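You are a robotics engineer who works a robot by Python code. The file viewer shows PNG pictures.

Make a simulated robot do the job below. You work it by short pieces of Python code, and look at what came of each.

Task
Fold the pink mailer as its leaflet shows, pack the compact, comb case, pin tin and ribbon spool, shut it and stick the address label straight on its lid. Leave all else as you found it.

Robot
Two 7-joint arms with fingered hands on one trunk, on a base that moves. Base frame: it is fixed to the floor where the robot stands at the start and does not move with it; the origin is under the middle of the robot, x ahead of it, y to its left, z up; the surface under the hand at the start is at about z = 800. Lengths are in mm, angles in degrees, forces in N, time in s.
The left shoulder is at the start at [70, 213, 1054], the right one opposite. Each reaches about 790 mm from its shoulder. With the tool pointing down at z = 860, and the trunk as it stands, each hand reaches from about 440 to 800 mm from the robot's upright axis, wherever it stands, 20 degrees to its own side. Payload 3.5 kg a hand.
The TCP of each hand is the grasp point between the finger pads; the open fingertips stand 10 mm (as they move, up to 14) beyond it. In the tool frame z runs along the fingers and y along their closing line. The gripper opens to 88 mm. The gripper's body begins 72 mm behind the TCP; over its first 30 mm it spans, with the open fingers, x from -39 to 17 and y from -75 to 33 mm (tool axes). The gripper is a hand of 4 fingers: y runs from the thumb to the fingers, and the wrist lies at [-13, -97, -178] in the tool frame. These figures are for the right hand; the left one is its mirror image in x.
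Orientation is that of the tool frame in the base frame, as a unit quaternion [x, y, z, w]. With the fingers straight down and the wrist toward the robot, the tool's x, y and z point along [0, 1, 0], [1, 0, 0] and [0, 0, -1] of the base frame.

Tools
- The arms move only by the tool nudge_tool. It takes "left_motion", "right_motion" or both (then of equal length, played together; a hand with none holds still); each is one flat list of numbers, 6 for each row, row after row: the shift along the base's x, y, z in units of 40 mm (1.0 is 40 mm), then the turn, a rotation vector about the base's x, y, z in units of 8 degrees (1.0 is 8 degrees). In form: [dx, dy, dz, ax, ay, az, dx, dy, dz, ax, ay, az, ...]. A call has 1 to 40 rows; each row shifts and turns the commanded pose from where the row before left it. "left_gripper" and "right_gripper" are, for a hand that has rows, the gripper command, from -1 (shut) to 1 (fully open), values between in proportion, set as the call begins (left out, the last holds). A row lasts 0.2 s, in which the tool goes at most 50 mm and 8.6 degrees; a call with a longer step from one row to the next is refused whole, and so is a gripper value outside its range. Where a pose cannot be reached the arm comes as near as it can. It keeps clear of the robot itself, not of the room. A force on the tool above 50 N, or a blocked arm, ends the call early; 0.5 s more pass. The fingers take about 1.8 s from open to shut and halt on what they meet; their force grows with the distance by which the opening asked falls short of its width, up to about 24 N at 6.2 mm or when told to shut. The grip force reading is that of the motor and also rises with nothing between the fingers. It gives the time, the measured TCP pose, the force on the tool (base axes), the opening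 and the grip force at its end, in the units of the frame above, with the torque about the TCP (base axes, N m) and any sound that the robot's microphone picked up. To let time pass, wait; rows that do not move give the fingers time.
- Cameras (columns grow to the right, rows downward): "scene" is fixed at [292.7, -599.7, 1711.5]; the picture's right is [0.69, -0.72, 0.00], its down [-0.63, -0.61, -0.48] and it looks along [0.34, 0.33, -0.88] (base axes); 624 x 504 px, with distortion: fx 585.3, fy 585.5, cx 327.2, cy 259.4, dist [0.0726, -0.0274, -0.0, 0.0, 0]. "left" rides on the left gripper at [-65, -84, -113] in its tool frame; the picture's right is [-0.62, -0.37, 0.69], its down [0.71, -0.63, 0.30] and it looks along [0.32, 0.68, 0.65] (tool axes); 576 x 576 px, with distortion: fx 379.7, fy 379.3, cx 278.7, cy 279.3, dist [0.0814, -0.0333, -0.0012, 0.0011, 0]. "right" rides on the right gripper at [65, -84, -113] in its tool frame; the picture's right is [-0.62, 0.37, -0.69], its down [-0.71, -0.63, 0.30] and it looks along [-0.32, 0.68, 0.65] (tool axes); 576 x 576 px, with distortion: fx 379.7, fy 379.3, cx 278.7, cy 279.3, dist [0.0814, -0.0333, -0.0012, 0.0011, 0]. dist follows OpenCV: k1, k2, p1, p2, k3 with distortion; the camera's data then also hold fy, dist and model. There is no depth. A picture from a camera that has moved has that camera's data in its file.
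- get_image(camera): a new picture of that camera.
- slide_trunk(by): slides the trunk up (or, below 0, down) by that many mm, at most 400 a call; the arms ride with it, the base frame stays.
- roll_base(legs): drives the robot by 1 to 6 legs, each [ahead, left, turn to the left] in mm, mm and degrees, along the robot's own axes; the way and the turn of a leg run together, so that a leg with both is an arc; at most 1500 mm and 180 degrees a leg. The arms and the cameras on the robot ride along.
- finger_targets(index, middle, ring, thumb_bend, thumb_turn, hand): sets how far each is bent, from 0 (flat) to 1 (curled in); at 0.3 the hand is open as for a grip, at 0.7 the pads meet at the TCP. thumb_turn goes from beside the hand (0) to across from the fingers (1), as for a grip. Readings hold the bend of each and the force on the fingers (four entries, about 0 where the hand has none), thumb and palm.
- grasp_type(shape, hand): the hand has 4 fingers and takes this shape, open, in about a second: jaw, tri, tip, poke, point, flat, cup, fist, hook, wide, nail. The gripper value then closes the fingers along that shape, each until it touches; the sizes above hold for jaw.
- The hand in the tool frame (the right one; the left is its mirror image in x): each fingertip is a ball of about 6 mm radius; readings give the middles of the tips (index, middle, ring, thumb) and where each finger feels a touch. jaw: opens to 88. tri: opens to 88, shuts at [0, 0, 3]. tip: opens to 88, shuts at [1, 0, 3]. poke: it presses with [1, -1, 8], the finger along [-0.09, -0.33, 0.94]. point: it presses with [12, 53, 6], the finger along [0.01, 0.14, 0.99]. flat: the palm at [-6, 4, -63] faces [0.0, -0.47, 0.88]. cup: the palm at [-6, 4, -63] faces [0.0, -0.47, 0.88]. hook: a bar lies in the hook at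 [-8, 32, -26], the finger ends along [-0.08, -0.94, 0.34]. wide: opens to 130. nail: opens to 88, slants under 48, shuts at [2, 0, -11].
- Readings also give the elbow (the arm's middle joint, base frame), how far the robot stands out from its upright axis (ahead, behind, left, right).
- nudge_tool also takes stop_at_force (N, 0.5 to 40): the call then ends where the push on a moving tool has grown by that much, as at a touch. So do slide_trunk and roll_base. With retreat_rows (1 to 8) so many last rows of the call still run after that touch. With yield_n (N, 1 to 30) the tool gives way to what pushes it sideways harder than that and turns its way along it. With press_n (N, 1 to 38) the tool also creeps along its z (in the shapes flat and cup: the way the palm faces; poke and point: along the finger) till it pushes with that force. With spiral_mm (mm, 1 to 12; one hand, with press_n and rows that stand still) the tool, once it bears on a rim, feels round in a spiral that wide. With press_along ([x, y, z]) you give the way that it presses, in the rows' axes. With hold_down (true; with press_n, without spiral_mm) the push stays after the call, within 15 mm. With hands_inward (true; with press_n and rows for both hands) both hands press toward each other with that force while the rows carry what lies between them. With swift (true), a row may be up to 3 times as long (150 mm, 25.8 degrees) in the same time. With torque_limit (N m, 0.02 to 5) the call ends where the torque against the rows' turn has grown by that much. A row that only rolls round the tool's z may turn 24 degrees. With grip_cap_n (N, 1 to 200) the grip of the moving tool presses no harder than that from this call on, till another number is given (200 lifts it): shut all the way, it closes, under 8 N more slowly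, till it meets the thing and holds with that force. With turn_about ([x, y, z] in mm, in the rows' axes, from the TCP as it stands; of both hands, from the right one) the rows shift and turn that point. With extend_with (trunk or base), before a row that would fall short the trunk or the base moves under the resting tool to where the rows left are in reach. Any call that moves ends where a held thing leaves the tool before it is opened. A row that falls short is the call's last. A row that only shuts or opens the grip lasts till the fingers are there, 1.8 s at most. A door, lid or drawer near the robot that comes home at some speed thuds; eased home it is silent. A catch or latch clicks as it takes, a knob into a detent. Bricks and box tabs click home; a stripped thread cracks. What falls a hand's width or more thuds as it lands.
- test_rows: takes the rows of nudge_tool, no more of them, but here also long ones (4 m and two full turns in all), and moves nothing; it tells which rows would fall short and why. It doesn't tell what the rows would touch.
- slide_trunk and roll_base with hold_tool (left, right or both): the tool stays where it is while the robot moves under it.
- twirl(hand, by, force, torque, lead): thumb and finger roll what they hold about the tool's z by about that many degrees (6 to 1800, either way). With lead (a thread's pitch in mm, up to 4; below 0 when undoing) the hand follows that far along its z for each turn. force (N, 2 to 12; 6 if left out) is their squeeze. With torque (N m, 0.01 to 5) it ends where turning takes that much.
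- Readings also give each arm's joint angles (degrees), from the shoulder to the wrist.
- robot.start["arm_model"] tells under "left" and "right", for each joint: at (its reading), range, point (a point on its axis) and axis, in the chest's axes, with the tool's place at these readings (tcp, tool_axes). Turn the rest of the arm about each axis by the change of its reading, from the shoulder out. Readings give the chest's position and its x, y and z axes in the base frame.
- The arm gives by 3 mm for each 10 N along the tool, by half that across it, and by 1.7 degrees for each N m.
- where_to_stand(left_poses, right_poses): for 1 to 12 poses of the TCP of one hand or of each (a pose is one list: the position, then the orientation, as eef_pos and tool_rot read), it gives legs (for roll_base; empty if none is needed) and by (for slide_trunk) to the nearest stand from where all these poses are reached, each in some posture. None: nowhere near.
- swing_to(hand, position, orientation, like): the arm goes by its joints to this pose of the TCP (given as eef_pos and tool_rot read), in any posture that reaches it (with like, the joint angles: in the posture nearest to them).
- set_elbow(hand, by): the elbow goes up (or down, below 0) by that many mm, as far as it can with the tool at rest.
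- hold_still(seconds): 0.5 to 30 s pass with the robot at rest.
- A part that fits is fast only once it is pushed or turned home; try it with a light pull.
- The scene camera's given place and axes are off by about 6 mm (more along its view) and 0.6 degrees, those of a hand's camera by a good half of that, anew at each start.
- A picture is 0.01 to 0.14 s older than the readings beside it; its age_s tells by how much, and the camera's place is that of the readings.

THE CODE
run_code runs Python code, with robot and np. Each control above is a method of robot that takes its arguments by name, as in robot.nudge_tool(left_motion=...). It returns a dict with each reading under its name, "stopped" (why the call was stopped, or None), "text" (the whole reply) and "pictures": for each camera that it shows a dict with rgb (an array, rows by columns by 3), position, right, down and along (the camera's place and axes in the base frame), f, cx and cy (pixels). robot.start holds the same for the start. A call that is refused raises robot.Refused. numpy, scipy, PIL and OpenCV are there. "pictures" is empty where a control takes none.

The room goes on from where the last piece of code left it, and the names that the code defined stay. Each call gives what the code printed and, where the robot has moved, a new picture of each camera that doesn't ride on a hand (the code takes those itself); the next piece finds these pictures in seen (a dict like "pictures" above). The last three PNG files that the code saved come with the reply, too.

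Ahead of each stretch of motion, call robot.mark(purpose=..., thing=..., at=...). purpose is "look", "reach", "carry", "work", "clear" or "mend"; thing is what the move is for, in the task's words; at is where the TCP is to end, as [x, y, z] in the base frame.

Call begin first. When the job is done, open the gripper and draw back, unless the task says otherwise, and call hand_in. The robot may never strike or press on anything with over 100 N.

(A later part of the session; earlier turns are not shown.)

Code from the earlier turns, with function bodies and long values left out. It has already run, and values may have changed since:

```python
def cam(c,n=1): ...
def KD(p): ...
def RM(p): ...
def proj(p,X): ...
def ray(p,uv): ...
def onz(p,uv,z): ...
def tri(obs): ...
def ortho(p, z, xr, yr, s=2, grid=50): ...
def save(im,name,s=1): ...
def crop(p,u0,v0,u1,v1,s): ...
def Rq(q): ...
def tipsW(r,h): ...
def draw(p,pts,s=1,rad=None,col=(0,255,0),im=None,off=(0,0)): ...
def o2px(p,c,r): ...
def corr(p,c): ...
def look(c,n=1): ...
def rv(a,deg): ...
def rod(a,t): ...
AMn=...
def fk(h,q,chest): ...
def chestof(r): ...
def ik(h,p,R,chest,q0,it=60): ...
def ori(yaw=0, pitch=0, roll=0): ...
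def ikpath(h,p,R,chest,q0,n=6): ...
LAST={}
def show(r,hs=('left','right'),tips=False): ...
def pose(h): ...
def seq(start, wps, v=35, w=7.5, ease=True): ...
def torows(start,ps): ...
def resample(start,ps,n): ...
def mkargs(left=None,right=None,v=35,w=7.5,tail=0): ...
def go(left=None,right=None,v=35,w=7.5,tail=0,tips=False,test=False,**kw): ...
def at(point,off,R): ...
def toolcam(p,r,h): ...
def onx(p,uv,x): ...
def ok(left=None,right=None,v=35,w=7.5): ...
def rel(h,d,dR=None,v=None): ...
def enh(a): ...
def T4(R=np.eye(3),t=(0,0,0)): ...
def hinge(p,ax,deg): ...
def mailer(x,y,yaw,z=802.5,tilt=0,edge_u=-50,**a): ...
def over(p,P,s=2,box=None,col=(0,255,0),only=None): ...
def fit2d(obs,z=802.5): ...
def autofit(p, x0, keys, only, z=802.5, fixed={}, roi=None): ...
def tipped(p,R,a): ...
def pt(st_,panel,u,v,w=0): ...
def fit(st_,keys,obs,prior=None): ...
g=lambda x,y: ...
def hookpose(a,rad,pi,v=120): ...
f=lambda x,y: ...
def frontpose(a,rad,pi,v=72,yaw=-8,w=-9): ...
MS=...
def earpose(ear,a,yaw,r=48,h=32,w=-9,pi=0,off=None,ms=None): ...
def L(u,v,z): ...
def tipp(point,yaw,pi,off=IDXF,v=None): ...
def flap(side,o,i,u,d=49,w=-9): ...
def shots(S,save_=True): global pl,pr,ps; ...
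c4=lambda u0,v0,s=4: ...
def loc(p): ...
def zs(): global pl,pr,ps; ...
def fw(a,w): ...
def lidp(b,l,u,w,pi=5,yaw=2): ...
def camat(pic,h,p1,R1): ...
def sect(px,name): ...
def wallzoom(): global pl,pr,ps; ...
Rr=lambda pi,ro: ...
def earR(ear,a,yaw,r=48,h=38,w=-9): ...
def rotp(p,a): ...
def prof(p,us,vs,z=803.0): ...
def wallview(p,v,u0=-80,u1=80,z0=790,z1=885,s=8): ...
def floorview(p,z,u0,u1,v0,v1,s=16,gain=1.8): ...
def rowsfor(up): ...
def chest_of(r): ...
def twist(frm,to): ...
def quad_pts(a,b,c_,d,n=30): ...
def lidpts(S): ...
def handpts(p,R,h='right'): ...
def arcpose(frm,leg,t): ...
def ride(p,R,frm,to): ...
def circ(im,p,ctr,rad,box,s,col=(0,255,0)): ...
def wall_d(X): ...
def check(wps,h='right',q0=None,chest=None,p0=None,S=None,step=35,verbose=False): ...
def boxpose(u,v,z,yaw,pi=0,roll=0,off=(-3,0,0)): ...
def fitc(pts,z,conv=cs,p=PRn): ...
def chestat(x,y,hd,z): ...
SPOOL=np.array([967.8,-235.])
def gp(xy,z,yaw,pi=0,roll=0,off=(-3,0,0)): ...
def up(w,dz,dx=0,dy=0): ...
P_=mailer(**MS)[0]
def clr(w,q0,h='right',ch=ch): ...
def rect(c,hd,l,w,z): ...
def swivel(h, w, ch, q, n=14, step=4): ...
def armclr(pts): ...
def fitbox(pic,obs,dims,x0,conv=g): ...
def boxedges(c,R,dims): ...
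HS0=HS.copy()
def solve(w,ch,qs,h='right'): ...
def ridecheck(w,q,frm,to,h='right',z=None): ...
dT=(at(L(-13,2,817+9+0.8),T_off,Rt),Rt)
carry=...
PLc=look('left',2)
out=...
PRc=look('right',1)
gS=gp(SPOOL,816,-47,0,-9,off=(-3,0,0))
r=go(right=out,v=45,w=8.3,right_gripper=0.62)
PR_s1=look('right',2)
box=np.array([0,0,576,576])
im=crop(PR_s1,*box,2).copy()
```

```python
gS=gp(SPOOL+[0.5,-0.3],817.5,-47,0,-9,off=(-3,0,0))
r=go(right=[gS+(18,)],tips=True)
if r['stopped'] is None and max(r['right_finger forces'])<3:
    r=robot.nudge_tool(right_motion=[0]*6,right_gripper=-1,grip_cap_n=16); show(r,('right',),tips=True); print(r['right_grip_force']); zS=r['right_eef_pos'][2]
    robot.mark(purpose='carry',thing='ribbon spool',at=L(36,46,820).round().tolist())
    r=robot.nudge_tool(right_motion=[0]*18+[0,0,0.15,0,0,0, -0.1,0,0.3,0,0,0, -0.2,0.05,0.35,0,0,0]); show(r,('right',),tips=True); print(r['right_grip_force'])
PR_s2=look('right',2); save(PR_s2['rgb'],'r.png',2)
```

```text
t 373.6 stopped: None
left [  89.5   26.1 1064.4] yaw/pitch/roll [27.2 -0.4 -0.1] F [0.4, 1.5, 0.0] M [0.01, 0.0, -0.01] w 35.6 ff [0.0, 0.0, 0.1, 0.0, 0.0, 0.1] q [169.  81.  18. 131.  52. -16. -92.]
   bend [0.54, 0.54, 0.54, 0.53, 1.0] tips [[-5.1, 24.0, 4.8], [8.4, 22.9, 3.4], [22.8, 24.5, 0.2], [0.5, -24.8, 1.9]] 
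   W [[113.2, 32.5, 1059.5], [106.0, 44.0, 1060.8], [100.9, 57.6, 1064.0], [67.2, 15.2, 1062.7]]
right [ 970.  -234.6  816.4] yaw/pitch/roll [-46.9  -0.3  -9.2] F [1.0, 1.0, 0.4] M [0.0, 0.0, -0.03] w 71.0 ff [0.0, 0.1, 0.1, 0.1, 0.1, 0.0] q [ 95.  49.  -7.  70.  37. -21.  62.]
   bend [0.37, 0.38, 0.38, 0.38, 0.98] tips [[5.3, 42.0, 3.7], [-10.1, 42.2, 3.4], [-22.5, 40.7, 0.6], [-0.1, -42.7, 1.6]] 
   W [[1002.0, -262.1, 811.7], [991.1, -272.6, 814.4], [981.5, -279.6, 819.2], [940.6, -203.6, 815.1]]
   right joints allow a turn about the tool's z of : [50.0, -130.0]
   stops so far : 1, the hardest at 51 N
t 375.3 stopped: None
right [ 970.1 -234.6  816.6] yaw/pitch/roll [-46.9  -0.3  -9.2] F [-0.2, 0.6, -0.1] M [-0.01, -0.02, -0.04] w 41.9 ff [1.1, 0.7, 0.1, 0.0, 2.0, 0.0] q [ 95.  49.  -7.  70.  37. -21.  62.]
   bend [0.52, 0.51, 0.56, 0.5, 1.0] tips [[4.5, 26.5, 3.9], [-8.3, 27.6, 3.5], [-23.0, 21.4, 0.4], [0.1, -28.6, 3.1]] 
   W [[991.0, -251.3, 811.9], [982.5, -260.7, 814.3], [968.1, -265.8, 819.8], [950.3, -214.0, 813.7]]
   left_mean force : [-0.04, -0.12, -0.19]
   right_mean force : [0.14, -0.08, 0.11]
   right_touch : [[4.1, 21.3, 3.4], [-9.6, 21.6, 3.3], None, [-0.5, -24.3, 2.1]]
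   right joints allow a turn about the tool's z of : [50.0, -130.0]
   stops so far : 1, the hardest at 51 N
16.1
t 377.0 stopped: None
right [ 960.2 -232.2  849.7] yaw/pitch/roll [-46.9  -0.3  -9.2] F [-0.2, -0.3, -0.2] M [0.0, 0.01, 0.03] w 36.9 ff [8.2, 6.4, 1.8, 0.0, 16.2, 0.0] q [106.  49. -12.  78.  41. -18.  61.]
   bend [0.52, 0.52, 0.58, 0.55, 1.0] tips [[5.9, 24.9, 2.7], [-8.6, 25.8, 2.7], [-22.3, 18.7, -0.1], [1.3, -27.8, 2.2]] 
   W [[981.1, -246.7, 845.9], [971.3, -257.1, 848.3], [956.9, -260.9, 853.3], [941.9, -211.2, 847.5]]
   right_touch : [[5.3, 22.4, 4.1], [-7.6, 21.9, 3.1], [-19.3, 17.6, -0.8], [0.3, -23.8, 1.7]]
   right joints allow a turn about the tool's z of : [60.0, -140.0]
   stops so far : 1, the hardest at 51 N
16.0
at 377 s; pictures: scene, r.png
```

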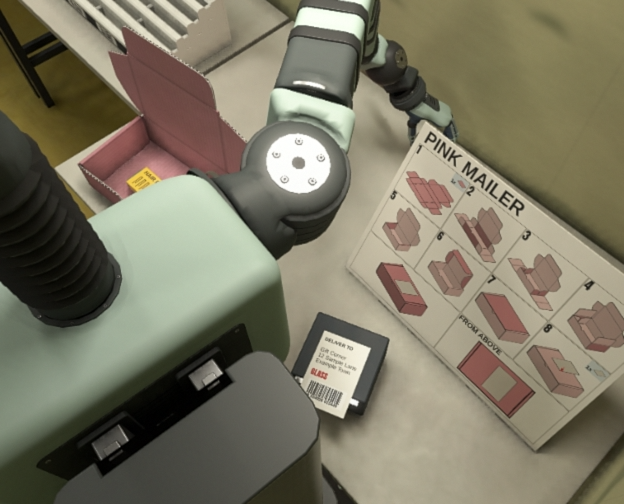

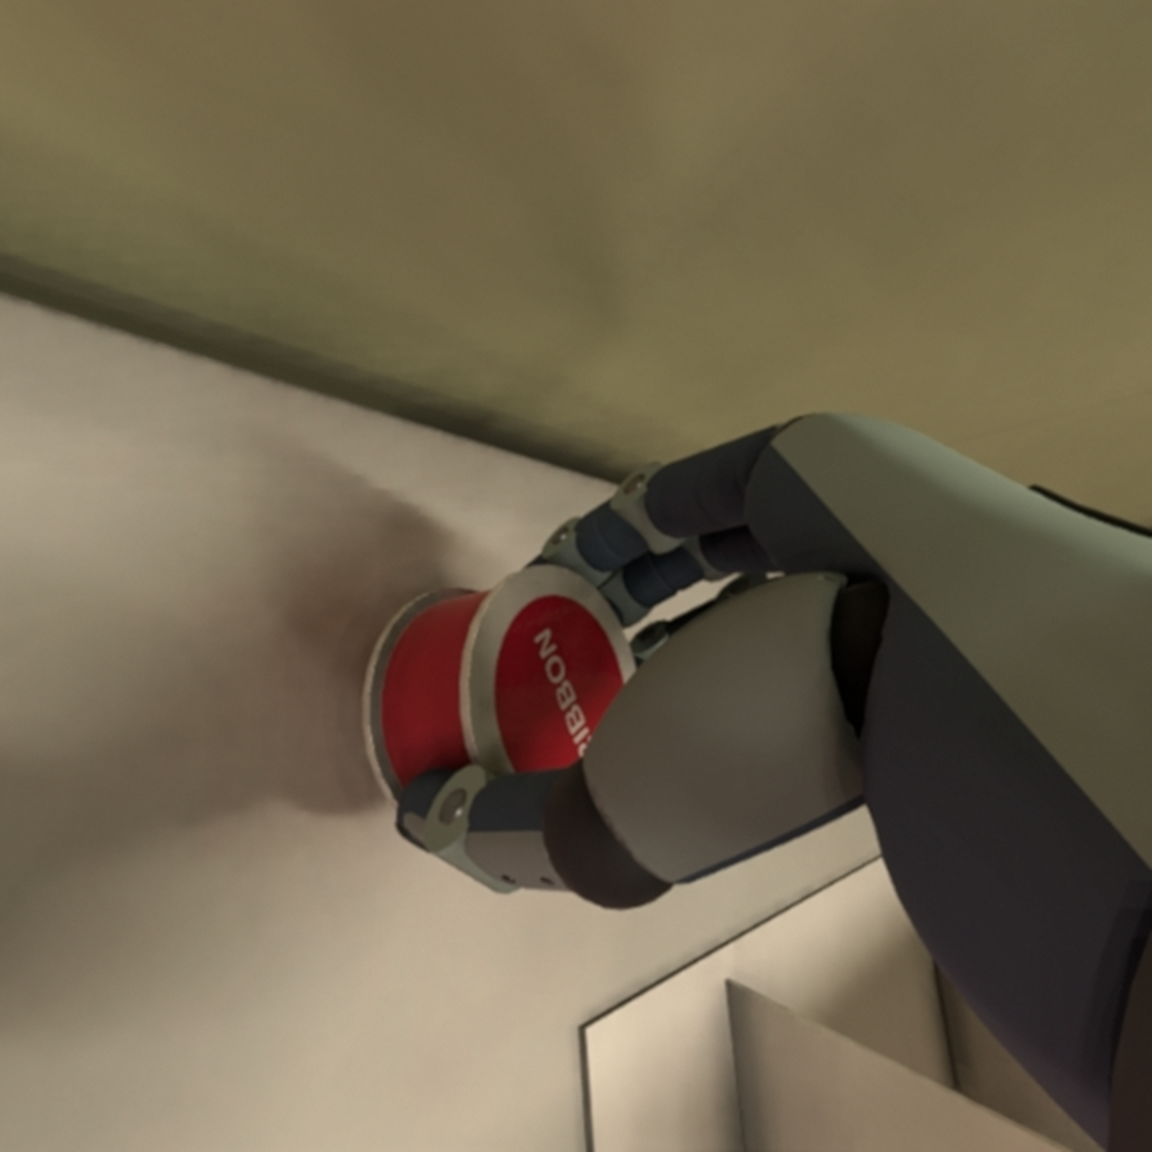

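```python
dS=boxpose(36,48,820.8,90,0,-9.2,off=(-3,0,0))
carry=[(np.array([905,-218,880.]),ori(-22,0,-9)),(np.array([820,-203,880.]),ori(12,0,-9)),(np.array([725,-192,868.]),ori(32,0,-9)),(np.array([615,-168,866.]),ori(28,0,-9)),(np.array([555,-112,897.]),ori(28,0,-9)),(np.array([548,-10,903.]),ori(55,0,-9)),(np.array([565,80,900.]),ori(88,0,-9.2)),up(dS,55,-2,0),up(dS,12)+(30,),dS+(10,)]
check(carry,step=15); n=len(mkargs(None,carry,45,8.3,1)['right_motion'])/6; print(n,ok(right=carry,v=45,w=8.3))
```

```text
0 [ 905. -218.  880.] stand hand/arm [81. 86.] lid hand/arm [158. 160.] wall 39.0 ikerr 0 q [121.  43. -19. 105.  38.   7.  54.] elbow [ 751. -180. 1332.]
1 [ 820. -203.  880.] stand hand/arm [53. 74.] lid hand/arm [ 52. 116.] wall 92.0 ikerr 0 q [120.  36. -18. 128.  33.  39.  42.] elbow [ 728. -155. 1339.]
2 [ 725. -192.  868.] stand hand/arm [55. 82.] lid hand/arm [ 41. 108.] wall 172.0 ikerr 0 q [101.  19.  -2. 139.  53.  57.  68.] elbow [ 653.  -80. 1273.]
3 [ 615. -168.  866.] stand hand/arm [ 76. 134.] lid hand/arm [ 54. 105.] wall 267.0 ikerr 0 q [ 96.  -8.  18. 141.  69.  31. 105.] elbow [ 510.  -47. 1251.]
4 [ 555. -112.  897.] stand hand/arm [135. 236.] lid hand/arm [ 35. 139.] wall 374.0 ikerr 0 q [109. -10.  32. 136.  68.  13.  95.] elbow [ 491.  -56. 1317.]
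5 [548. -10. 903.] stand hand/arm [218. 292.] lid hand/arm [ 30. 134.] wall 382.0 ikerr 0 q [114.  -4.  28. 125.  59.  26.  54.] elbow [ 525.  -63. 1344.]
6 [565.  80. 900.] stand hand/arm [299. 292.] lid hand/arm [28. 56.] wall 377.0 ikerr 0 q [117.  12.  16. 114.  21.  33. -13.] elbow [ 607.  -82. 1355.]
7 [576. 121. 875.] stand hand/arm [327. 287.] lid hand/arm [18. 27.] wall 369.0 ikerr 0 q [111.  13.  13. 101.   9.  27. -27.] elbow [ 615.  -74. 1327.]
8 [578. 121. 832.] stand hand/arm [323. 280.] lid hand/arm [13. 18.] wall 370.0 ikerr 0 q [104.  12.  13.  95.   7.  29. -29.] elbow [ 613.  -65. 1288.]
9 [578. 121. 820.] stand hand/arm [320. 278.] lid hand/arm [12. 17.] wall 373.0 ikerr 0 q [101.  12.  13.  93.   6.  29. -29.] elbow [ 611.  -63. 1277.]
32.0 True
at 377 s; pictures: scene
```

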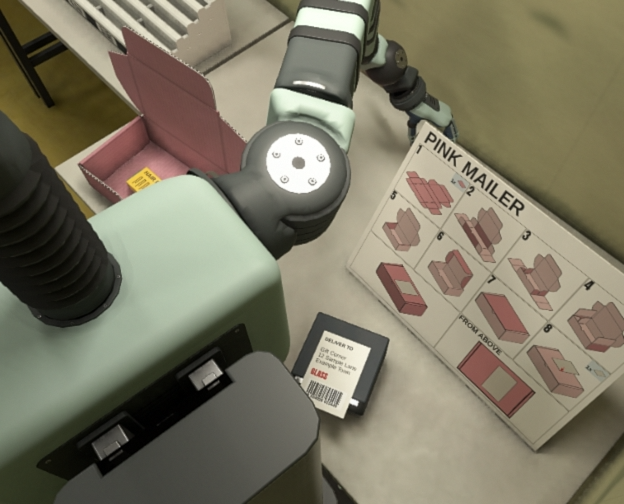

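```python
r=go(right=carry,v=45,w=8.3,tail=1,tips=True); print(r['right_elbow'])
PRc=look('right',1); save(over(PRc,P_,1.5),'r.png'); PLc=look('left',2); save(crop(PLc,250,0,500,180,4),'l.png')
```

```text
t 384.3 stopped: None
left [  86.9   27.  1066. ] yaw/pitch/roll [27.2 -0.2 -0.3] F [-0.8, -0.5, -0.3] M [-0.01, -0.04, 0.01] w 35.6 ff [0.1, 0.1, 0.0, 0.0, 0.0, 0.1] q [169.  81.  18. 131.  52. -16. -92.]
   bend [0.54, 0.54, 0.54, 0.53, 1.0] tips [[-5.1, 24.0, 4.8], [8.4, 22.9, 3.4], [22.8, 24.5, 0.2], [0.5, -24.8, 1.9]] 
   W [[110.6, 33.4, 1061.1], [103.4, 44.9, 1062.5], [98.3, 58.5, 1065.6], [64.6, 16.1, 1064.2]]
right [576.1 121.3 819.7] yaw/pitch/roll [94.7  0.1 -8.8] F [0.0, 0.9, 1.4] M [0.01, 0.03, -0.08] w 36.4 ff [8.7, 6.0, 2.2, 0.0, 15.8, 0.0] q [102.  12.  13.  94.   7.  30. -28.]
   bend [0.53, 0.52, 0.58, 0.55, 1.0] tips [[5.9, 24.9, 2.7], [-8.6, 25.8, 2.7], [-22.3, 18.7, -0.1], [0.1, -26.2, 2.2]] 
   W [[568.7, 145.7, 816.2], [582.9, 147.7, 818.4], [596.5, 141.7, 823.3], [578.5, 95.2, 817.5]]
   right_touch : [[5.1, 21.5, 4.9], [-8.5, 21.4, 2.4], [-20.0, 17.1, -1.6], [-1.5, -23.2, 1.9]]
   right joints allow a turn about the tool's z of : [90.0, -120.0]
   stops so far : 1, the hardest at 51 N
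[609.9, -64.8, 1276.4]
at 384 s; pictures: scene, r.png, l.png
```

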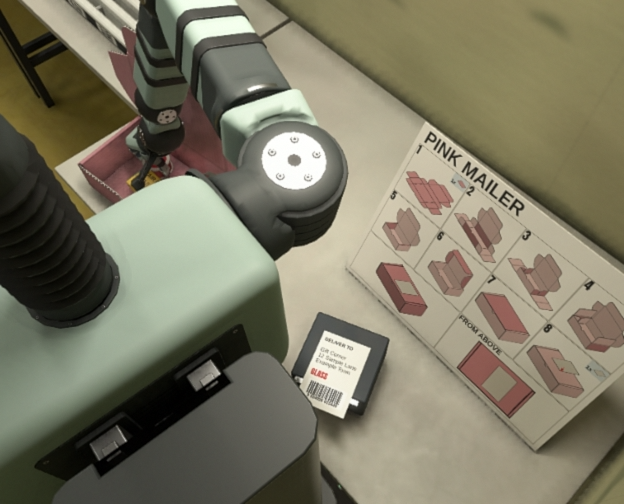

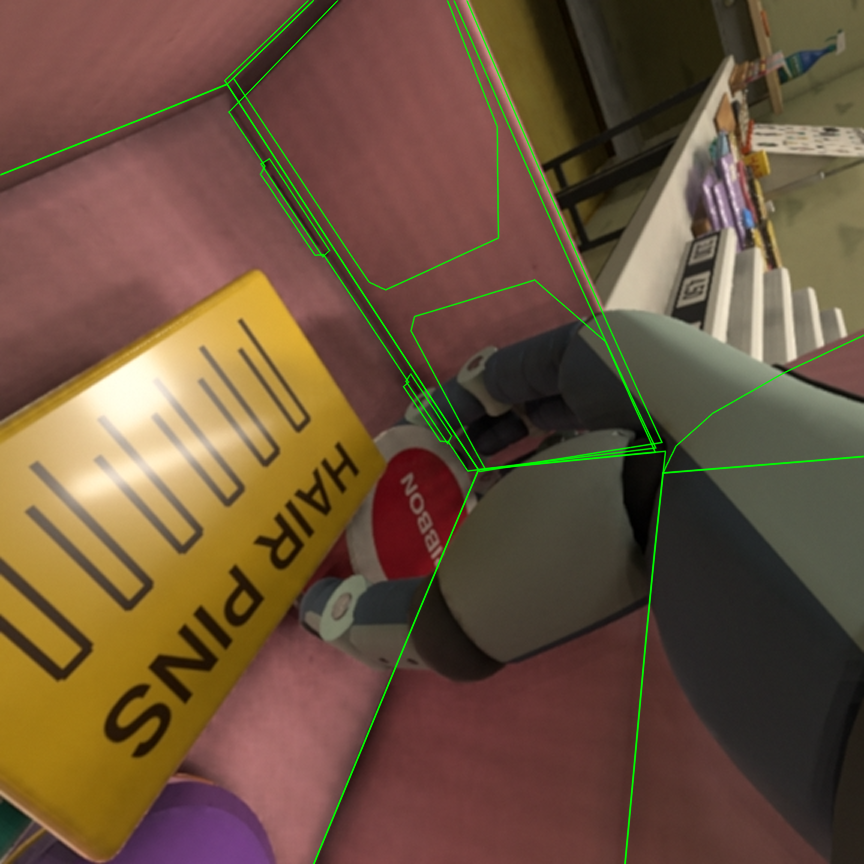

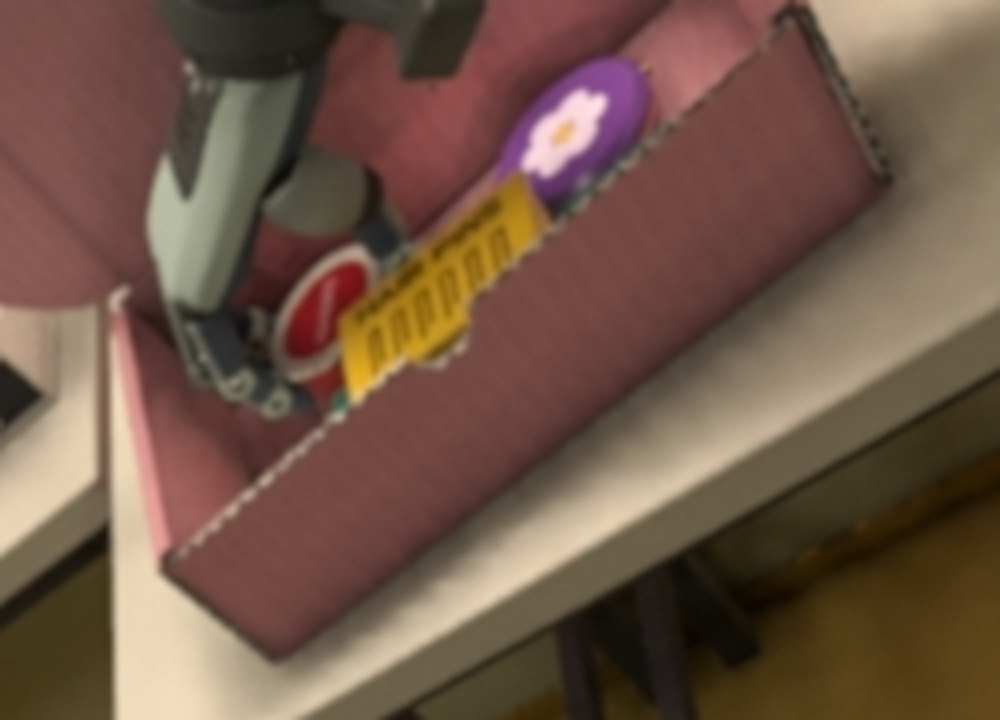

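```python
robot.mark(purpose='clear',thing='ribbon spool',at=up(dS,90)[0].round().tolist())
r=robot.nudge_tool(right_motion=[0,0,0,0,0,0],right_gripper=0.5); show(r,('right',),tips=True)
P0,M0=mailer(x=0,y=0,yaw=0)
for k in ('floor','back','lid','tuck','dL','front','oL','iL'):
    if k in P0: print(k,np.array(P0[k]).round(1).tolist())
print(list(P0.keys()),list(M0.keys()))
P_,M_=mailer(**MS)
for k in ('back','lid','tuck','dL','front'): print(k,loc(np.array(P_[k])).tolist())
PRc=look('right',1); save(over(PRc,P_,1.5),'r.png')
```

```text
t 385.6 stopped: None
right [576.4 121.5 818.7] yaw/pitch/roll [94.7  0.1 -8.8] F [0.4, 0.1, 0.0] M [0.0, 0.01, -0.03] w 67.9 ff [0.1, 0.0, 0.1, 0.1, 0.0, 0.1] q [102.  12.  13.  94.   6.  30. -28.]
   bend [0.4, 0.4, 0.41, 0.4, 0.99] tips [[5.4, 40.0, 4.5], [-9.6, 38.9, 3.6], [-23.4, 37.2, 1.0], [0.3, -40.4, 3.4]] 
   W [[568.5, 161.0, 813.5], [583.2, 161.1, 816.7], [596.5, 160.5, 821.4], [580.0, 81.3, 815.2]]
   left_mean force : [0.18, -0.17, -0.05]
   right_mean force : [0.15, 0.04, 0.35]
   right joints allow a turn about the tool's z of : [90.0, -120.0]
   stops so far : 1, the hardest at 51 N
floor [[-74.0, -114.0, 802.5], [-74.0, 114.0, 802.5], [74.0, 114.0, 802.5], [74.0, -114.0, 802.5]]
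back [[74.0, -114.0, 802.5], [74.0, 114.0, 802.5], [142.0, 114.0, 802.5], [142.0, -114.0, 802.5]]
lid [[142.0, -104.0, 802.5], [142.0, 104.0, 802.5], [285.0, 104.0, 802.5], [285.0, -104.0, 802.5]]
tuck [[285.0, -99.0, 802.5], [285.0, 99.0, 802.5], [328.0, 97.0, 802.5], [341.0, 91.0, 802.5], [346.0, 78.0, 802.5], [346.0, -78.0, 802.5], [341.0, -91.0, 802.5], [328.0, -97.0, 802.5]]
dL [[142.0, 104.0, 802.5], [145.0, 116.0, 802.5], [155.0, 130.0, 802.5], [175.0, 146.0, 802.5], [203.0, 163.0, 802.5], [258.0, 163.0, 802.5], [278.0, 104.0, 802.5]]
front [[-74.0, -114.0, 802.5], [-74.0, 114.0, 802.5], [-142.0, 114.0, 802.5], [-142.0, 12.0, 802.5], [-131.0, 5.0, 802.5], [-131.0, -5.0, 802.5], [-142.0, -12.0, 802.5], [-142.0, -114.0, 802.5]]
oL [[-75.0, 114.0, 802.5], [-75.0, 182.0, 802.5], [75.0, 182.0, 802.5], [75.0, 114.0, 802.5]]
iL [[-71.0, 189.0, 802.5], [-68.0, 256.0, 802.5], [-53.0, 256.0, 802.5], [-52.0, 259.0, 802.5], [-26.0, 259.0, 802.5], [-25.0, 256.0, 802.5], [25.0, 256.0, 802.5], [26.0, 259.0, 802.5], [52.0, 259.0, 802.5], [53.0, 256.0, 802.5], [68.0, 256.0, 802.5], [71.0, 189.0, 802.5]]
['floor', 'front', 'back', 'lid', 'tuck', 'feL', 'beL', 'dL', 'oL', 'iL', 'slotL1', 'slotL-1', 'feR', 'beR', 'dR', 'oR', 'iR', 'slotR1', 'slotR-1'] ['floor', 'front', 'back', 'lid', 'tuck', 'feL', 'beL', 'dL', 'oL', 'iL', 'slotL1', 'slotL-1', 'feR', 'beR', 'dR', 'oR', 'iR', 'slotR1', 'slotR-1']
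back [[74.0, -114.0, 0.0], [74.0, 114.0, 0.0], [78.7, 114.0, 67.8], [78.7, -114.0, 67.8]]
lid [[78.7, -104.0, 67.8], [78.7, 104.0, 67.8], [87.2, 104.0, 210.6], [87.2, -104.0, 210.6]]
tuck [[87.2, -99.0, 210.6], [87.2, 99.0, 210.6], [89.8, 97.0, 253.5], [90.5, 91.0, 266.5], [90.8, 78.0, 271.5], [90.8, -78.0, 271.5], [90.5, -91.0, 266.5], [89.8, -97.0, 253.5]]
dL [[78.7, 104.0, 67.8], [78.9, 116.0, 70.8], [79.5, 130.0, 80.8], [80.7, 146.0, 100.8], [82.4, 163.0, 128.7], [85.6, 163.0, 183.6], [86.8, 104.0, 203.6]]
front [[-74.0, -114.0, 0.0], [-74.0, 114.0, 0.0], [-74.6, 114.0, 68.0], [-74.6, 12.0, 68.0], [-74.5, 5.0, 57.0], [-74.5, -5.0, 57.0], [-74.6, -12.0, 68.0], [-74.6, -114.0, 68.0]]
at 386 s; pictures: scene, r.png
```

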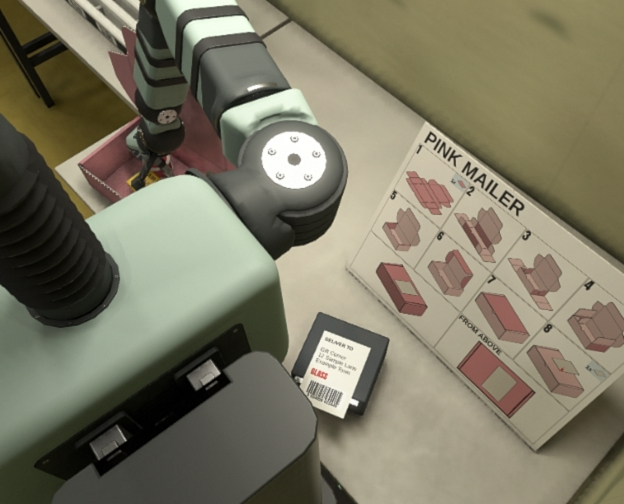

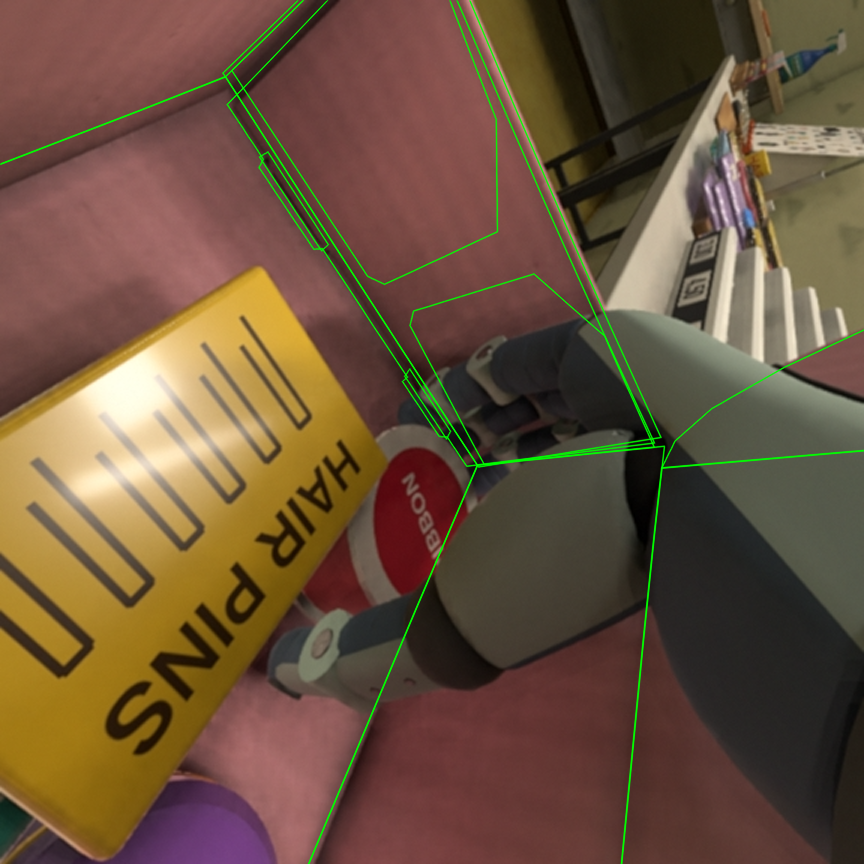

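```python
def S_(**k): s=dict(MS); s.update(k); return s
def Ry_(a): return rv([0,0,1],MS['yaw'])@rv([0,1,0],-a)@rv([0,0,1],-MS['yaw'])
def pinch(v,phi=0,d=22,hp=None,S=None,lift=0):
    s=dict(S or MS); s['t']=phi; lean=s['b']+s['lid']-90
    R=ori(s['yaw'],lean+(phi if hp is None else hp)); return (at(pt(s,'tuck',285+d,v,0),(0,0,3-0+lift),R),R)
IDXo={'left':np.array([-5.1,24,4.8]),'right':np.array([5.1,24,4.8])}
def flappose(h,beta,d=46,uf=228,gap=0,hd=None,pi_=50,S=None):
    sg=1 if h=='left' else -1; k='dL' if sg>0 else 'dR'; s=dict(S or MS); s[k]=beta
    hd=np.interp(beta,[0,60,125],[88,82,55]) if hd is None else hd
    R=ori(s['yaw']-sg*hd,pi_); return (at(pt(s,k,uf,sg*(104+d),-(7.5+gap)),IDXo[h],R),R)
print(loc(pt(S_(dL=90),'dL',228,150,-7.5)),loc(pt(S_(t=90),'tuck',320,0,-7.5)),loc(pt(S_(lid=94),'lid',260,0,-7.5)))
print(AMn['left']['rng'].tolist())
def chain(h,wps,ch,q0,nm=''):
    q=np.array(q0,float); out=[]
    for w in wps:
        q,ep,er,pts=ikpath(h,w[0],w[1],ch,q,n=8); m=AMn[h]['rng']
        print(nm,h[0],w[0].round(),'err',round(ep),round(er),'marg',np.minimum(q-m[:,0],m[:,1]-q).min().round(),q.round(),'elb',pts[3].round()); out.append((q.copy(),pts))
    return out
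qL0=np.array(LAST['left_joint angles']); qR0=np.array(LAST['right_joint angles'])
for F_ in [(70,70,5,1200)]:
    ch=chestat(*F_)
    a=chain('right',[up(pinch(-55),90),pinch(-55),up(pinch(-55),70),up(flappose('right',0,gap=15),90),flappose('right',0),flappose('right',60),flappose('right',120)],ch,qR0)
    b=chain('left',[up(flappose('left',0,gap=15),60),flappose('left',0),flappose('left',60),flappose('left',120),up(pinch(55),70),pinch(55),pinch(55,50,hp=40),pinch(55,100,hp=78)],ch,qL0)
```

```text
[[ 37.9 111.5 156.4]] [[ 52.7  -0.  220.1]] [[-39.3  -0.   75.3]]
[[-66.0, 170.0], [-23.0, 147.0], [-147.0, 147.0], [2.0, 144.0], [-84.0, 84.0], [-115.0, 115.0], [-172.0, 172.0]]
 r [ 642.   23. 1128.] err 0 0 marg 23.0 [147.   6.  33.  95.  35. -20.  -4.] elb [ 341. -136. 1436.]
 r [ 642.   23. 1038.] err 0 0 marg 29.0 [137.   6.  32.  99.  32.  -6.  -1.] elb [ 378. -130. 1402.]
 r [ 642.   23. 1108.] err 0 0 marg 25.0 [145.   6.  33.  96.  34. -16.  -3.] elb [ 349. -136. 1429.]
 r [ 674.  -89. 1030.] err 0 0 marg 21.0 [ 71.  34.  90.  28. -39. -94. -70.] elb [ 419. -254. 1116.]
 r [659. -90. 940.] err 0 0 marg 13.0 [  63.   27.   93.   15.  -25. -100.  -91.] elb [ 416. -221. 1076.]
 r [612. -78. 943.] err 0 0 marg 1.0 [ 64.  38.  61.  36. -83. -64. -48.] elb [ 392. -277. 1080.]
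 r [592. -33. 943.] err 0 0 marg 12.0 [ 97.  40.  11.  94. -72.  -7. -89.] elb [ 406. -302. 1200.]
 l [ 645.  248. 1000.] err 0 0 marg 41.0 [ 74.  34.  77.  45. -33. -74. -81.] elb [ 358.  452. 1121.]
 l [630. 247. 940.] err 0 0 marg 38.0 [ 66.  32.  79.  40. -34. -76. -86.] elb [ 353.  439. 1087.]
 l [586. 227. 943.] err 0 0 marg 44.0 [ 76.  44.  59.  72. -40. -51. -90.] elb [ 324.  496. 1132.]
 l [574. 179. 943.] err 0 0 marg 41.0 [  79.   50.   52.  103.  -39.   -7. -106.] elb [ 306.  516. 1145.]
 l [ 633.  133. 1108.] err 0 0 marg 14.0 [125.   6.  70.  80.  70.  -4. -15.] elb [ 372.  314. 1360.]
 l [ 633.  133. 1038.] err 0 0 marg 18.0 [117.   7.  67.  85.  66.   4. -11.] elb [ 390.  319. 1327.]
 l [ 613.  131. 1031.] err 0 0 marg 1.0 [118.  -8.  52. 111.  83.  52.  41.] elb [ 391.  250. 1322.]
 l [ 606.  130. 1011.] err 52 22 marg 1.0 [111. -22.  28. 100.  83.  72.  61.] elb [ 393.  189. 1273.]
at 386 s; pictures: none, as the robot has not moved
```

```python
rng_=np.random.default_rng(0)
seeds=[[150,10,10,110,10,0,0],[110,60,40,110,-20,40,-20],[80,70,20,110,40,80,0],[60,40,70,60,-30,-70,-80],[120,90,10,120,60,60,20],[40,40,0,110,0,70,0]]
def bestm(h,w,ch):
    m=AMn[h]['rng']; best=(-999,None,None)
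    for s in seeds:
        q,ep,er,pts=ik(h,w[0],w[1],ch,np.array(s,float),it=100)
        if ep>2: 
            if -ep>best[0]: best=(-ep,q,pts)
            continue
        for qq,pp in [(q,pts)]+swivel(h,w,ch,q,n=5,step=7):
            mg=np.minimum(qq-m[:,0],m[:,1]-qq).min()
            if mg>best[0]: best=(mg,qq,pp)
    return best
def guide(theta,phi,d=35,v=25,hd=-15,pi_=50,h='left'):
    s=S_(lid=theta+4,t=phi); R=ori(MS['yaw']+hd,pi_); return (at(pt(s,'tuck',285+d,v,-7.5),(-5 if h=='left' else 5,6,3),R),R)
def lidpush(theta,r_=118,v=-62,hd=85,pi_=10,ro=8):
    s=S_(lid=theta+4); R=ori(MS['yaw']+hd,pi_,ro); return (at(pt(s,'lid',142+r_,v,-7.5),(5,6,3),R),R)
labelW=(np.array([455,-441,876.]),ori(23,70))
tests=[('right',pinch(-55)),('left',flappose('left',0,hd=80,pi_=40)),('left',flappose('left',120,pi_=40)),('left',pinch(55)),('right',flappose('right',0,hd=80,pi_=40)),('right',flappose('right',120,pi_=40)),('left',pinch(55,100,hp=75)),('right',lidpush(0)),('right',lidpush(90)),('left',guide(62,100)),('right',labelW)]
for F_ in [(70,70,5,1100),(70,70,5,1180),(110,70,5,1100),(110,70,5,1180),(110,70,5,1246)]:
    ch=chestat(*F_); print(F_,[int(bestm(h,w,ch)[0]) for h,w in tests])
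```

```text
(70, 70, 5, 1100) [29, 64, 28, 24, 51, 32, 3, 51, 39, 1, 24]
(70, 70, 5, 1180) [36, 62, 35, 26, 49, 38, -3, 52, 45, -2, 14]
(110, 70, 5, 1100) [26, 55, 19, 27, 57, 23, -7, 52, 30, -11, 19]
(110, 70, 5, 1180) [33, 61, 26, 27, 55, 29, -17, 59, 35, -12, 11]
(110, 70, 5, 1246) [35, 64, 35, 27, 53, 38, -5, 58, 42, -5, 9]
at 386 s; pictures: none, as the robot has not moved
```

```python
def pinch(v,phi=0,d=24,hp=None,ro=0,S=None):
    s=dict(S or MS); s['t']=phi; lean=s['b']+s['lid']-90
    R=Ry_(lean+(phi if hp is None else hp))@ori(s['yaw'],0,ro); return (at(pt(s,'tuck',285+d,v,0),(0,0,3),R),R)
for F_ in [(30,70,5,1150),(70,70,5,1150),(70,40,5,1150),(70,70,5,1246)]:
    ch=chestat(*F_)
    print(F_,'tuck',[(ro,int(bestm('left',pinch(35,0,ro=ro),ch)[0]),int(bestm('left',pinch(35,100,hp=80,ro=ro),ch)[0])) for ro in (-20,-35)],
      'guide',[(hd,pi_,int(bestm('left',guide(62,100,v=35,hd=hd,pi_=pi_),ch)[0])) for hd,pi_ in ((-35,40),(-50,35))], 'rflap',int(bestm('right',flappose('right',0,hd=80,pi_=40),ch)[0]))
```

```text
(30, 70, 5, 1150) tuck [(-20, 35, 22), (-35, 46, 37)] guide [(-35, 40, 16), (-50, 35, 20)] rflap 40
(70, 70, 5, 1150) tuck [(-20, 38, 14), (-35, 45, 32)] guide [(-35, 40, 8), (-50, 35, 12)] rflap 50
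(70, 40, 5, 1150) tuck [(-20, 41, 17), (-35, 44, 34)] guide [(-35, 40, 7), (-50, 35, 11)] rflap 55
(70, 70, 5, 1246) tuck [(-20, 40, 21), (-35, 45, 35)] guide [(-35, 40, 24), (-50, 35, 27)] rflap 44
at 386 s; pictures: none, as the robot has not moved
```

```python
HS=HS0
def pinch(v,phi=0,d=28,hp=None,ro=0,S=None):
    s=dict(S or MS); s['t']=phi; lean=s['b']+s['lid']-90
    R=Ry_(lean+(phi if hp is None else hp))@ori(s['yaw'],0,ro); return (at(pt(s,'tuck',285+d,v,0),(0,0,3),R),R)
def back(w,d): return (w[0]-w[1][:,2]*d,w[1])
F_=(70,70,5); now=np.array(LAST['robot x, y, heading'])
pR=pinch(-58,ro=22); preR=up(back(pR,85),10,-25,0)
preL=up(flappose('left',0,gap=18,hd=80,pi_=40),15,-10,85)
eR=ride(*preR,F_,now); eL=ride(*preL,F_,now); print(preR[0].round(),preL[0].round(),eR[0].round(),eL[0].round())
p0,R0=pose('right')
wR=[(p0+[-3,0,80],R0),(np.array([530,125,1010.]),ori(90,0,0)),eR]
qR=check(wR); qL=check([eL],h='left')
ridecheck(eR,qR,now,F_); ridecheck(eL,qL,now,F_,h='left')
leg=twist(now,F_); print([arcpose(now,leg,t).round().tolist() for t in (.25,.5,.75)], [ride(*eL,now,arcpose(now,leg,t))[0].round().tolist() for t in (.25,.5,.75)],[ride(*eR,now,arcpose(now,leg,t))[0].round().tolist() for t in (.25,.5,.75)])
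print(ok(left=[eL],right=wR,v=45))
```

```text
[ 625.  -12. 1132.] [634. 336. 958.] [ 504.  143. 1132.] [167. 230. 958.]
0 [573. 122. 899.] stand hand/arm [328. 282.] lid hand/arm [16. 22.] wall 369.0 ikerr 0 q [116.  13.  13. 104.  11.  26. -26.] elbow [ 615.  -81. 1347.]
1 [ 530.  125. 1010.] stand hand/arm [357. 292.] lid hand/arm [33. 45.] wall 367.0 ikerr 0 q [134.  15.  20. 112.  17.  13. -15.] elbow [ 616. -127. 1425.]
2 [ 504.  143. 1132.] stand hand/arm [408. 292.] lid hand/arm [ 68. 127.] wall 322.0 ikerr 0 q [146.  26.  25. 107.  16.  -8.  -2.] elbow [ 658. -186. 1456.]
0 [167. 230. 958.] stand hand/arm [679. 662.] lid hand/arm [407. 577.] wall 418.0 ikerr 0 q [ 68.  36.  75.  34. -27. -77. -92.] elbow [ -21.  -31. 1144.]
ride [155.0, 522.3, -77.0] stand [299. 292.] lid [ 39. 189.] wall 322.0 end [ 625.  -12. 1132.]
ride [155.0, 522.3, -77.0] stand [597. 662.] lid [ 54. 240.] wall 382.0 end [634. 336. 958.]
[[187.0, -304.0, 63.0], [106.0, -195.0, 44.0], [65.0, -65.0, 24.0]] [[263.0, 315.0, 958.0], [382.0, 365.0, 958.0], [510.0, 372.0, 958.0]] [[553.0, 122.0, 1132.0], [592.0, 86.0, 1132.0], [617.0, 40.0, 1132.0]]
True
at 386 s; pictures: scene
```

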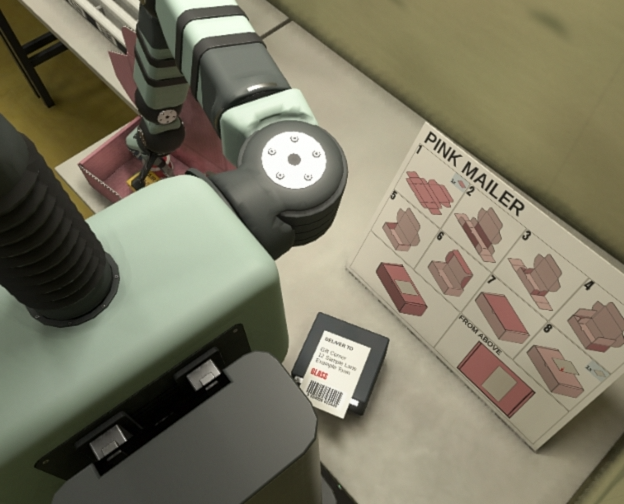

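```python
robot.mark(purpose='reach',thing='mailer lid tuck',at=pR[0].round().tolist())
r=go(right=wR,v=45)
PR_in=look('right',2)
if r['stopped'] is None:
    now=np.array(r['robot x, y, heading'])
    ridecheck(pose('left'),np.array(r['left_joint angles']),now,F_,h='left')
    r=robot.roll_base(legs=[twist(now,F_)]); show(r); print(r['robot x, y, heading'],r['chest position'])
ps=look('scene',3); pl=look('left',2); pr=look('right',2)
save(over(ps,P_,4,(30,0,330,280)),'a.png',1); save(over(pl,P_,2),'b.png',1); save(over(pr,P_,2),'c.png',1)
```

```text
t 387.9 stopped: None
left [  87.3   26.9 1065.6] yaw/pitch/roll [27.3 -0.3 -0.2] F [-0.3, 0.1, 1.2] M [0.01, 0.02, -0.03] w 35.6 ff [0.1, 0.1, 0.0, 0.0, 0.0, 0.0] q [169.  81.  18. 131.  51. -16. -93.]
right [ 503.2  142.5 1133.9] yaw/pitch/roll [80.8 -3.7 21.9] F [0.3, -0.2, -0.3] M [-0.03, 0.02, -0.02] w 68.2 ff [0.0, 0.0, 0.0, 0.0, 0.0, 0.1] q [146.  26.  25. 108.  15.  -8.  -2.]
   right joints allow a turn about the tool's z of : [140.0, -110.0]
   stops so far : 1, the hardest at 51 N
ride [155.0, 522.3, -77.0] stand [679. 664.] lid [195. 375.] wall 418.0 end [ 419.  368. 1066.]
t 391.7 stopped: None
left [ 418.   363.2 1065.1] yaw/pitch/roll [-50.4  -0.2  -0.3] F [1.1, -0.3, 0.6] M [0.0, -0.01, 0.0] w 35.6 ff [0.0, 0.0, 0.0, 0.0, 0.1, 0.0] q [169.  81.  18. 131.  51. -16. -93.]
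right [ 619.8  -18.2 1133.1] yaw/pitch/roll [ 3.  -3.6 22. ] F [-0.4, 0.7, -0.3] M [0.0, -0.01, 0.01] w 68.2 ff [0.0, 0.0, 0.1, 0.0, 0.0, 0.0] q [146.  26.  25. 108.  15.  -7.  -2.]
   stops so far : 1, the hardest at 51 N
   cut short : leg 1
[65.6, 70.6, 4.4] [66.4, 72.4, 1250.6]
at 392 s; pictures: scene, a.png, b.png, c.png
```

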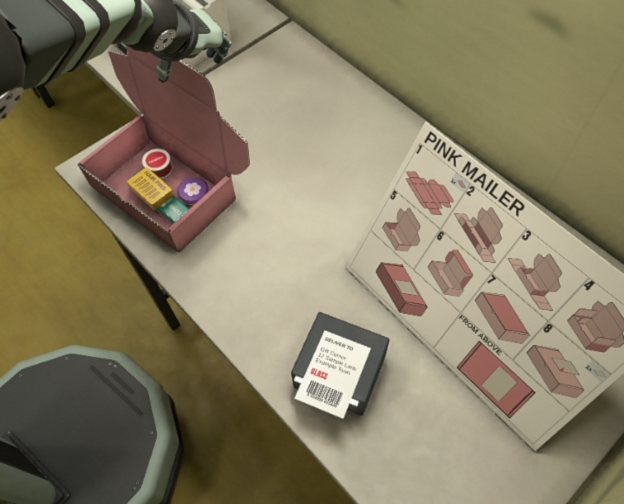

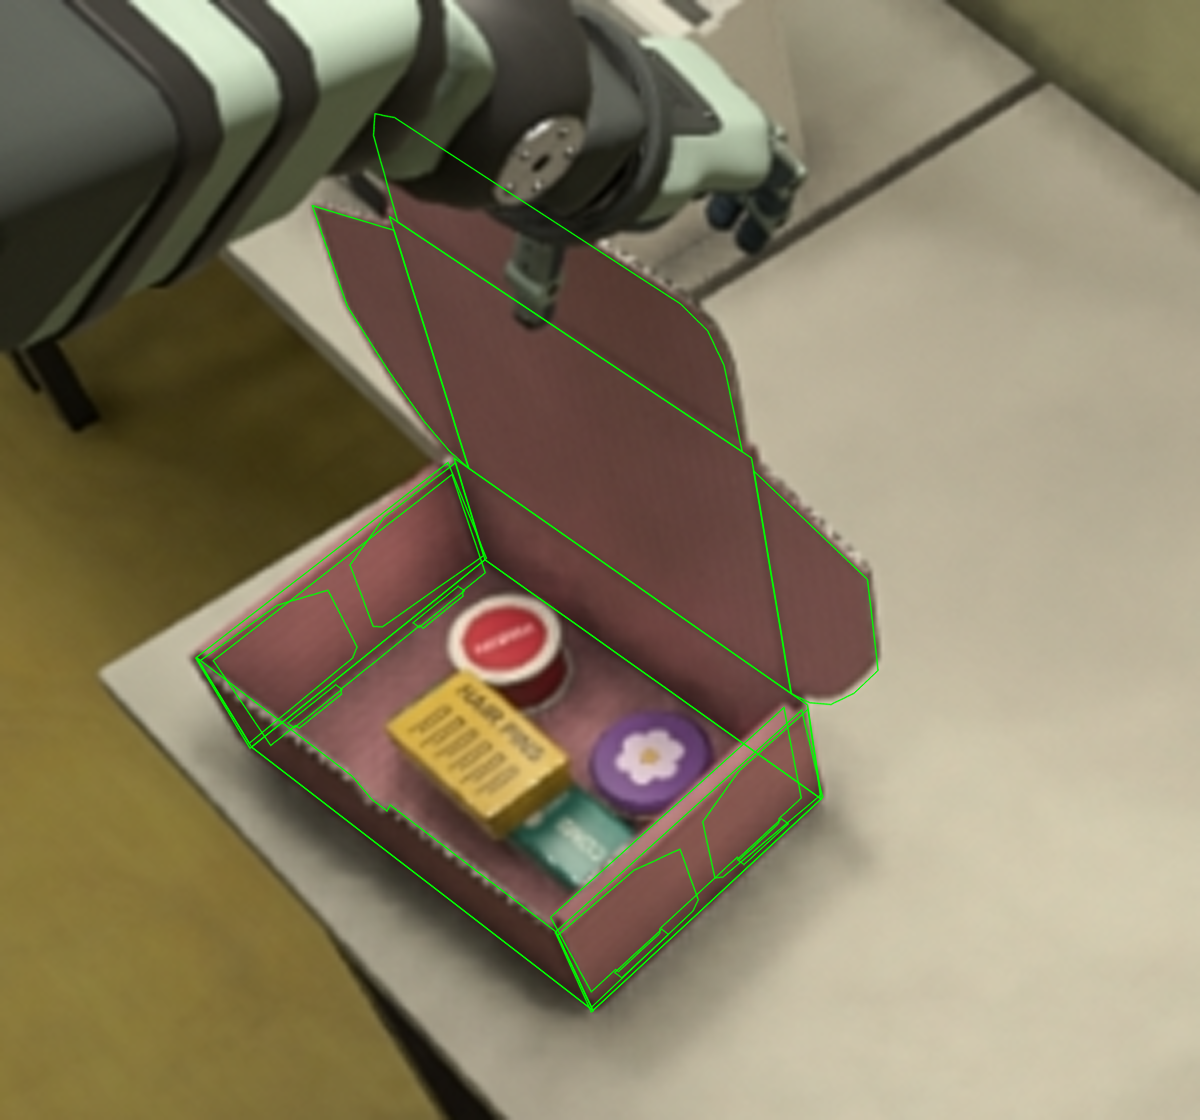

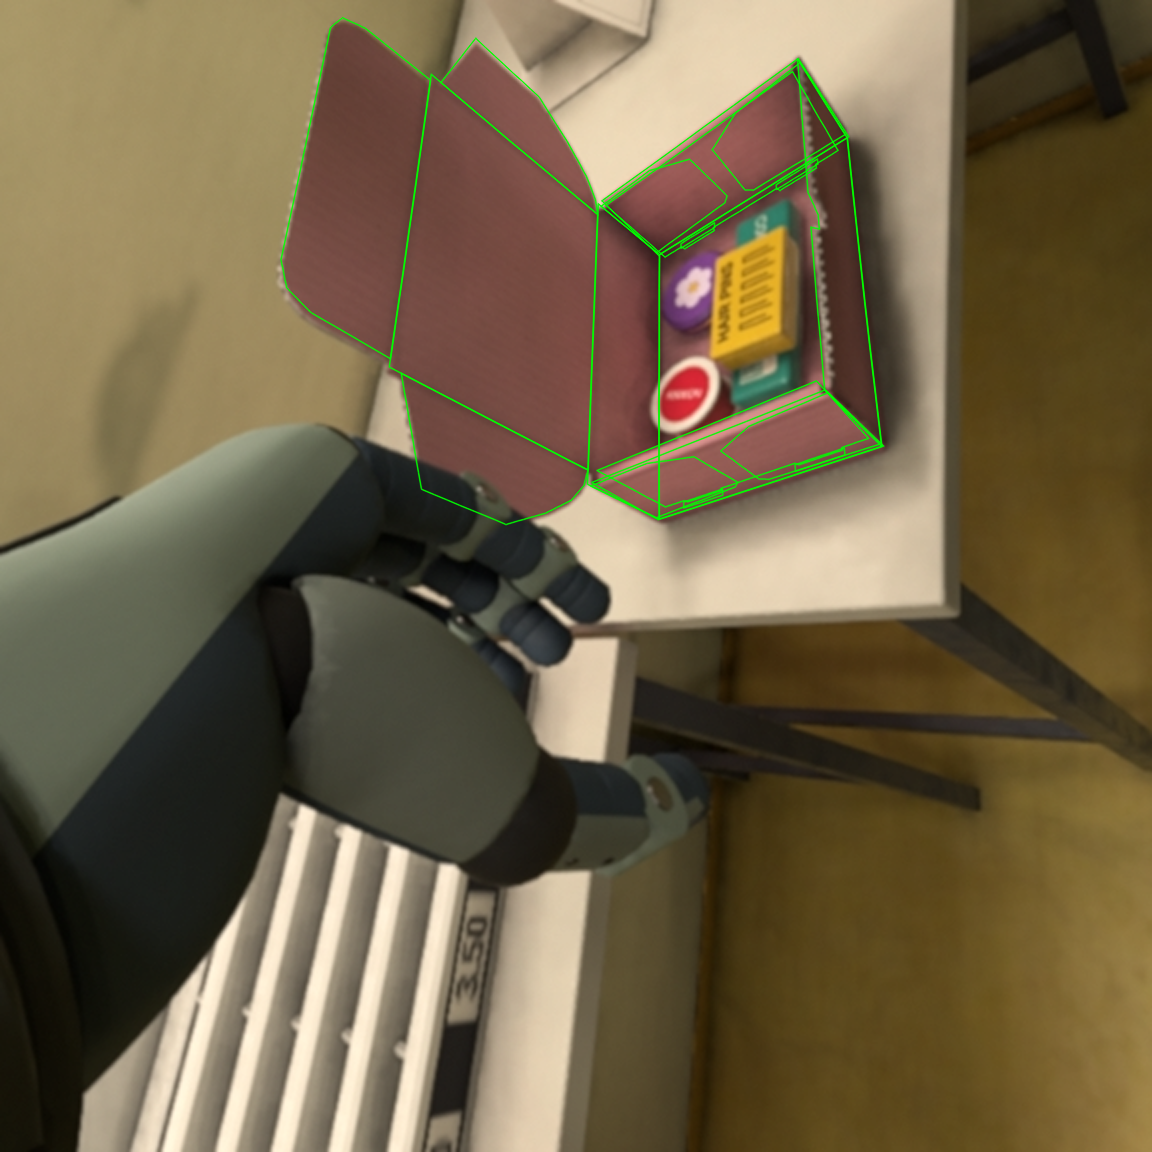

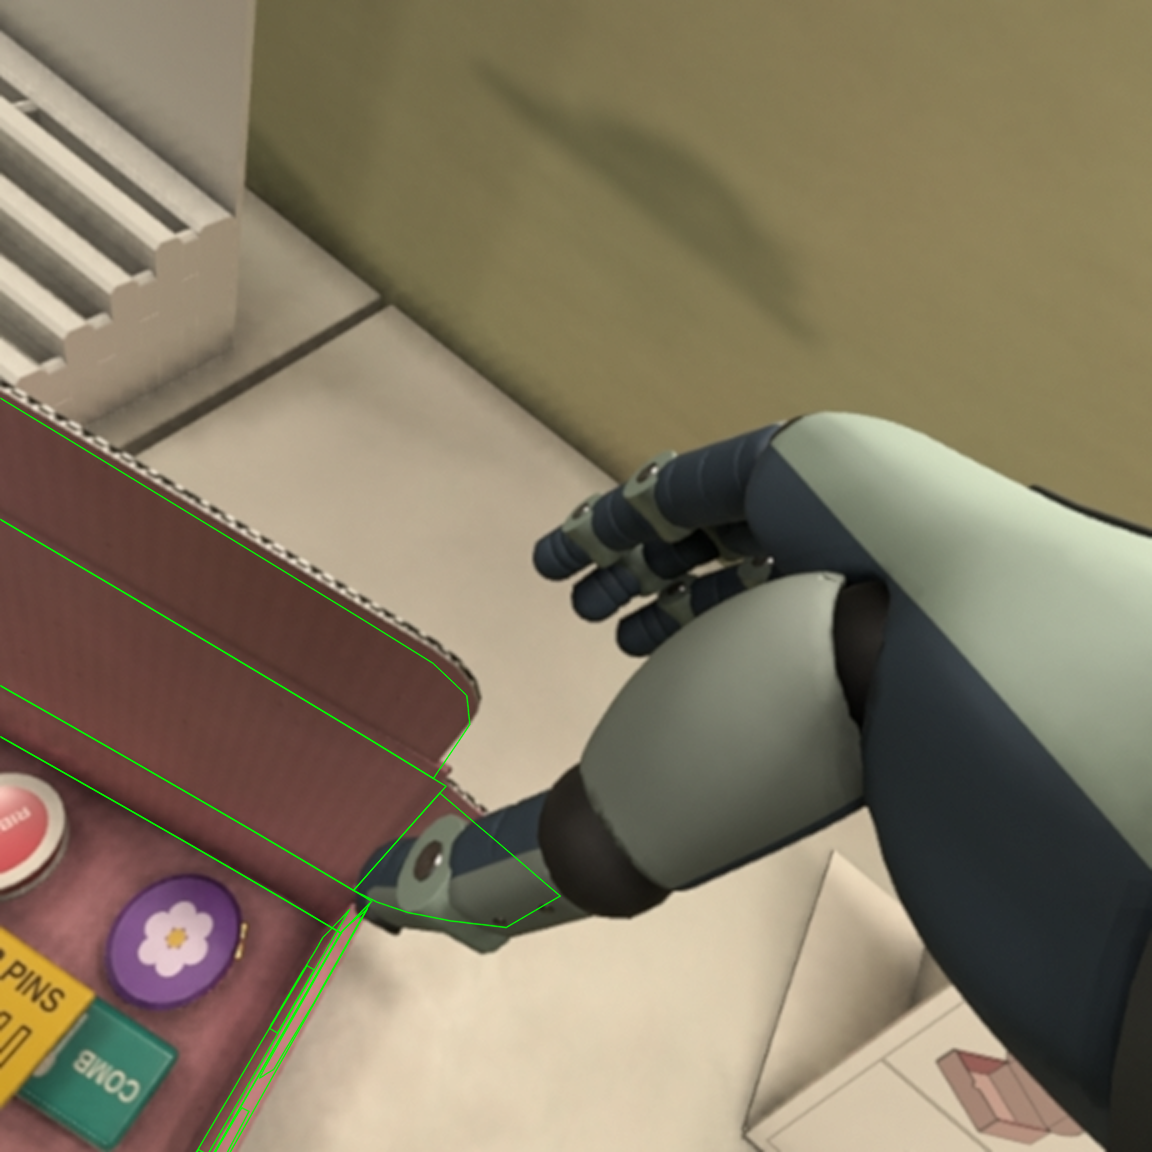

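```python
print([l for l in r['text'].split('\n') if 'cut' in l or 'stop' in l or 'sound' in l])
save(crop(pr,150,280,270,420,8),'a.png'); save(crop(pl,130,0,290,270,4),'b.png'); save(crop(ps,90,30,270,190,6),'c.png')
```

```text
['stops so far: 1, the hardest at 51 N', 'cut short: leg 1']
at 392 s; pictures: a.png, b.png, c.png
```

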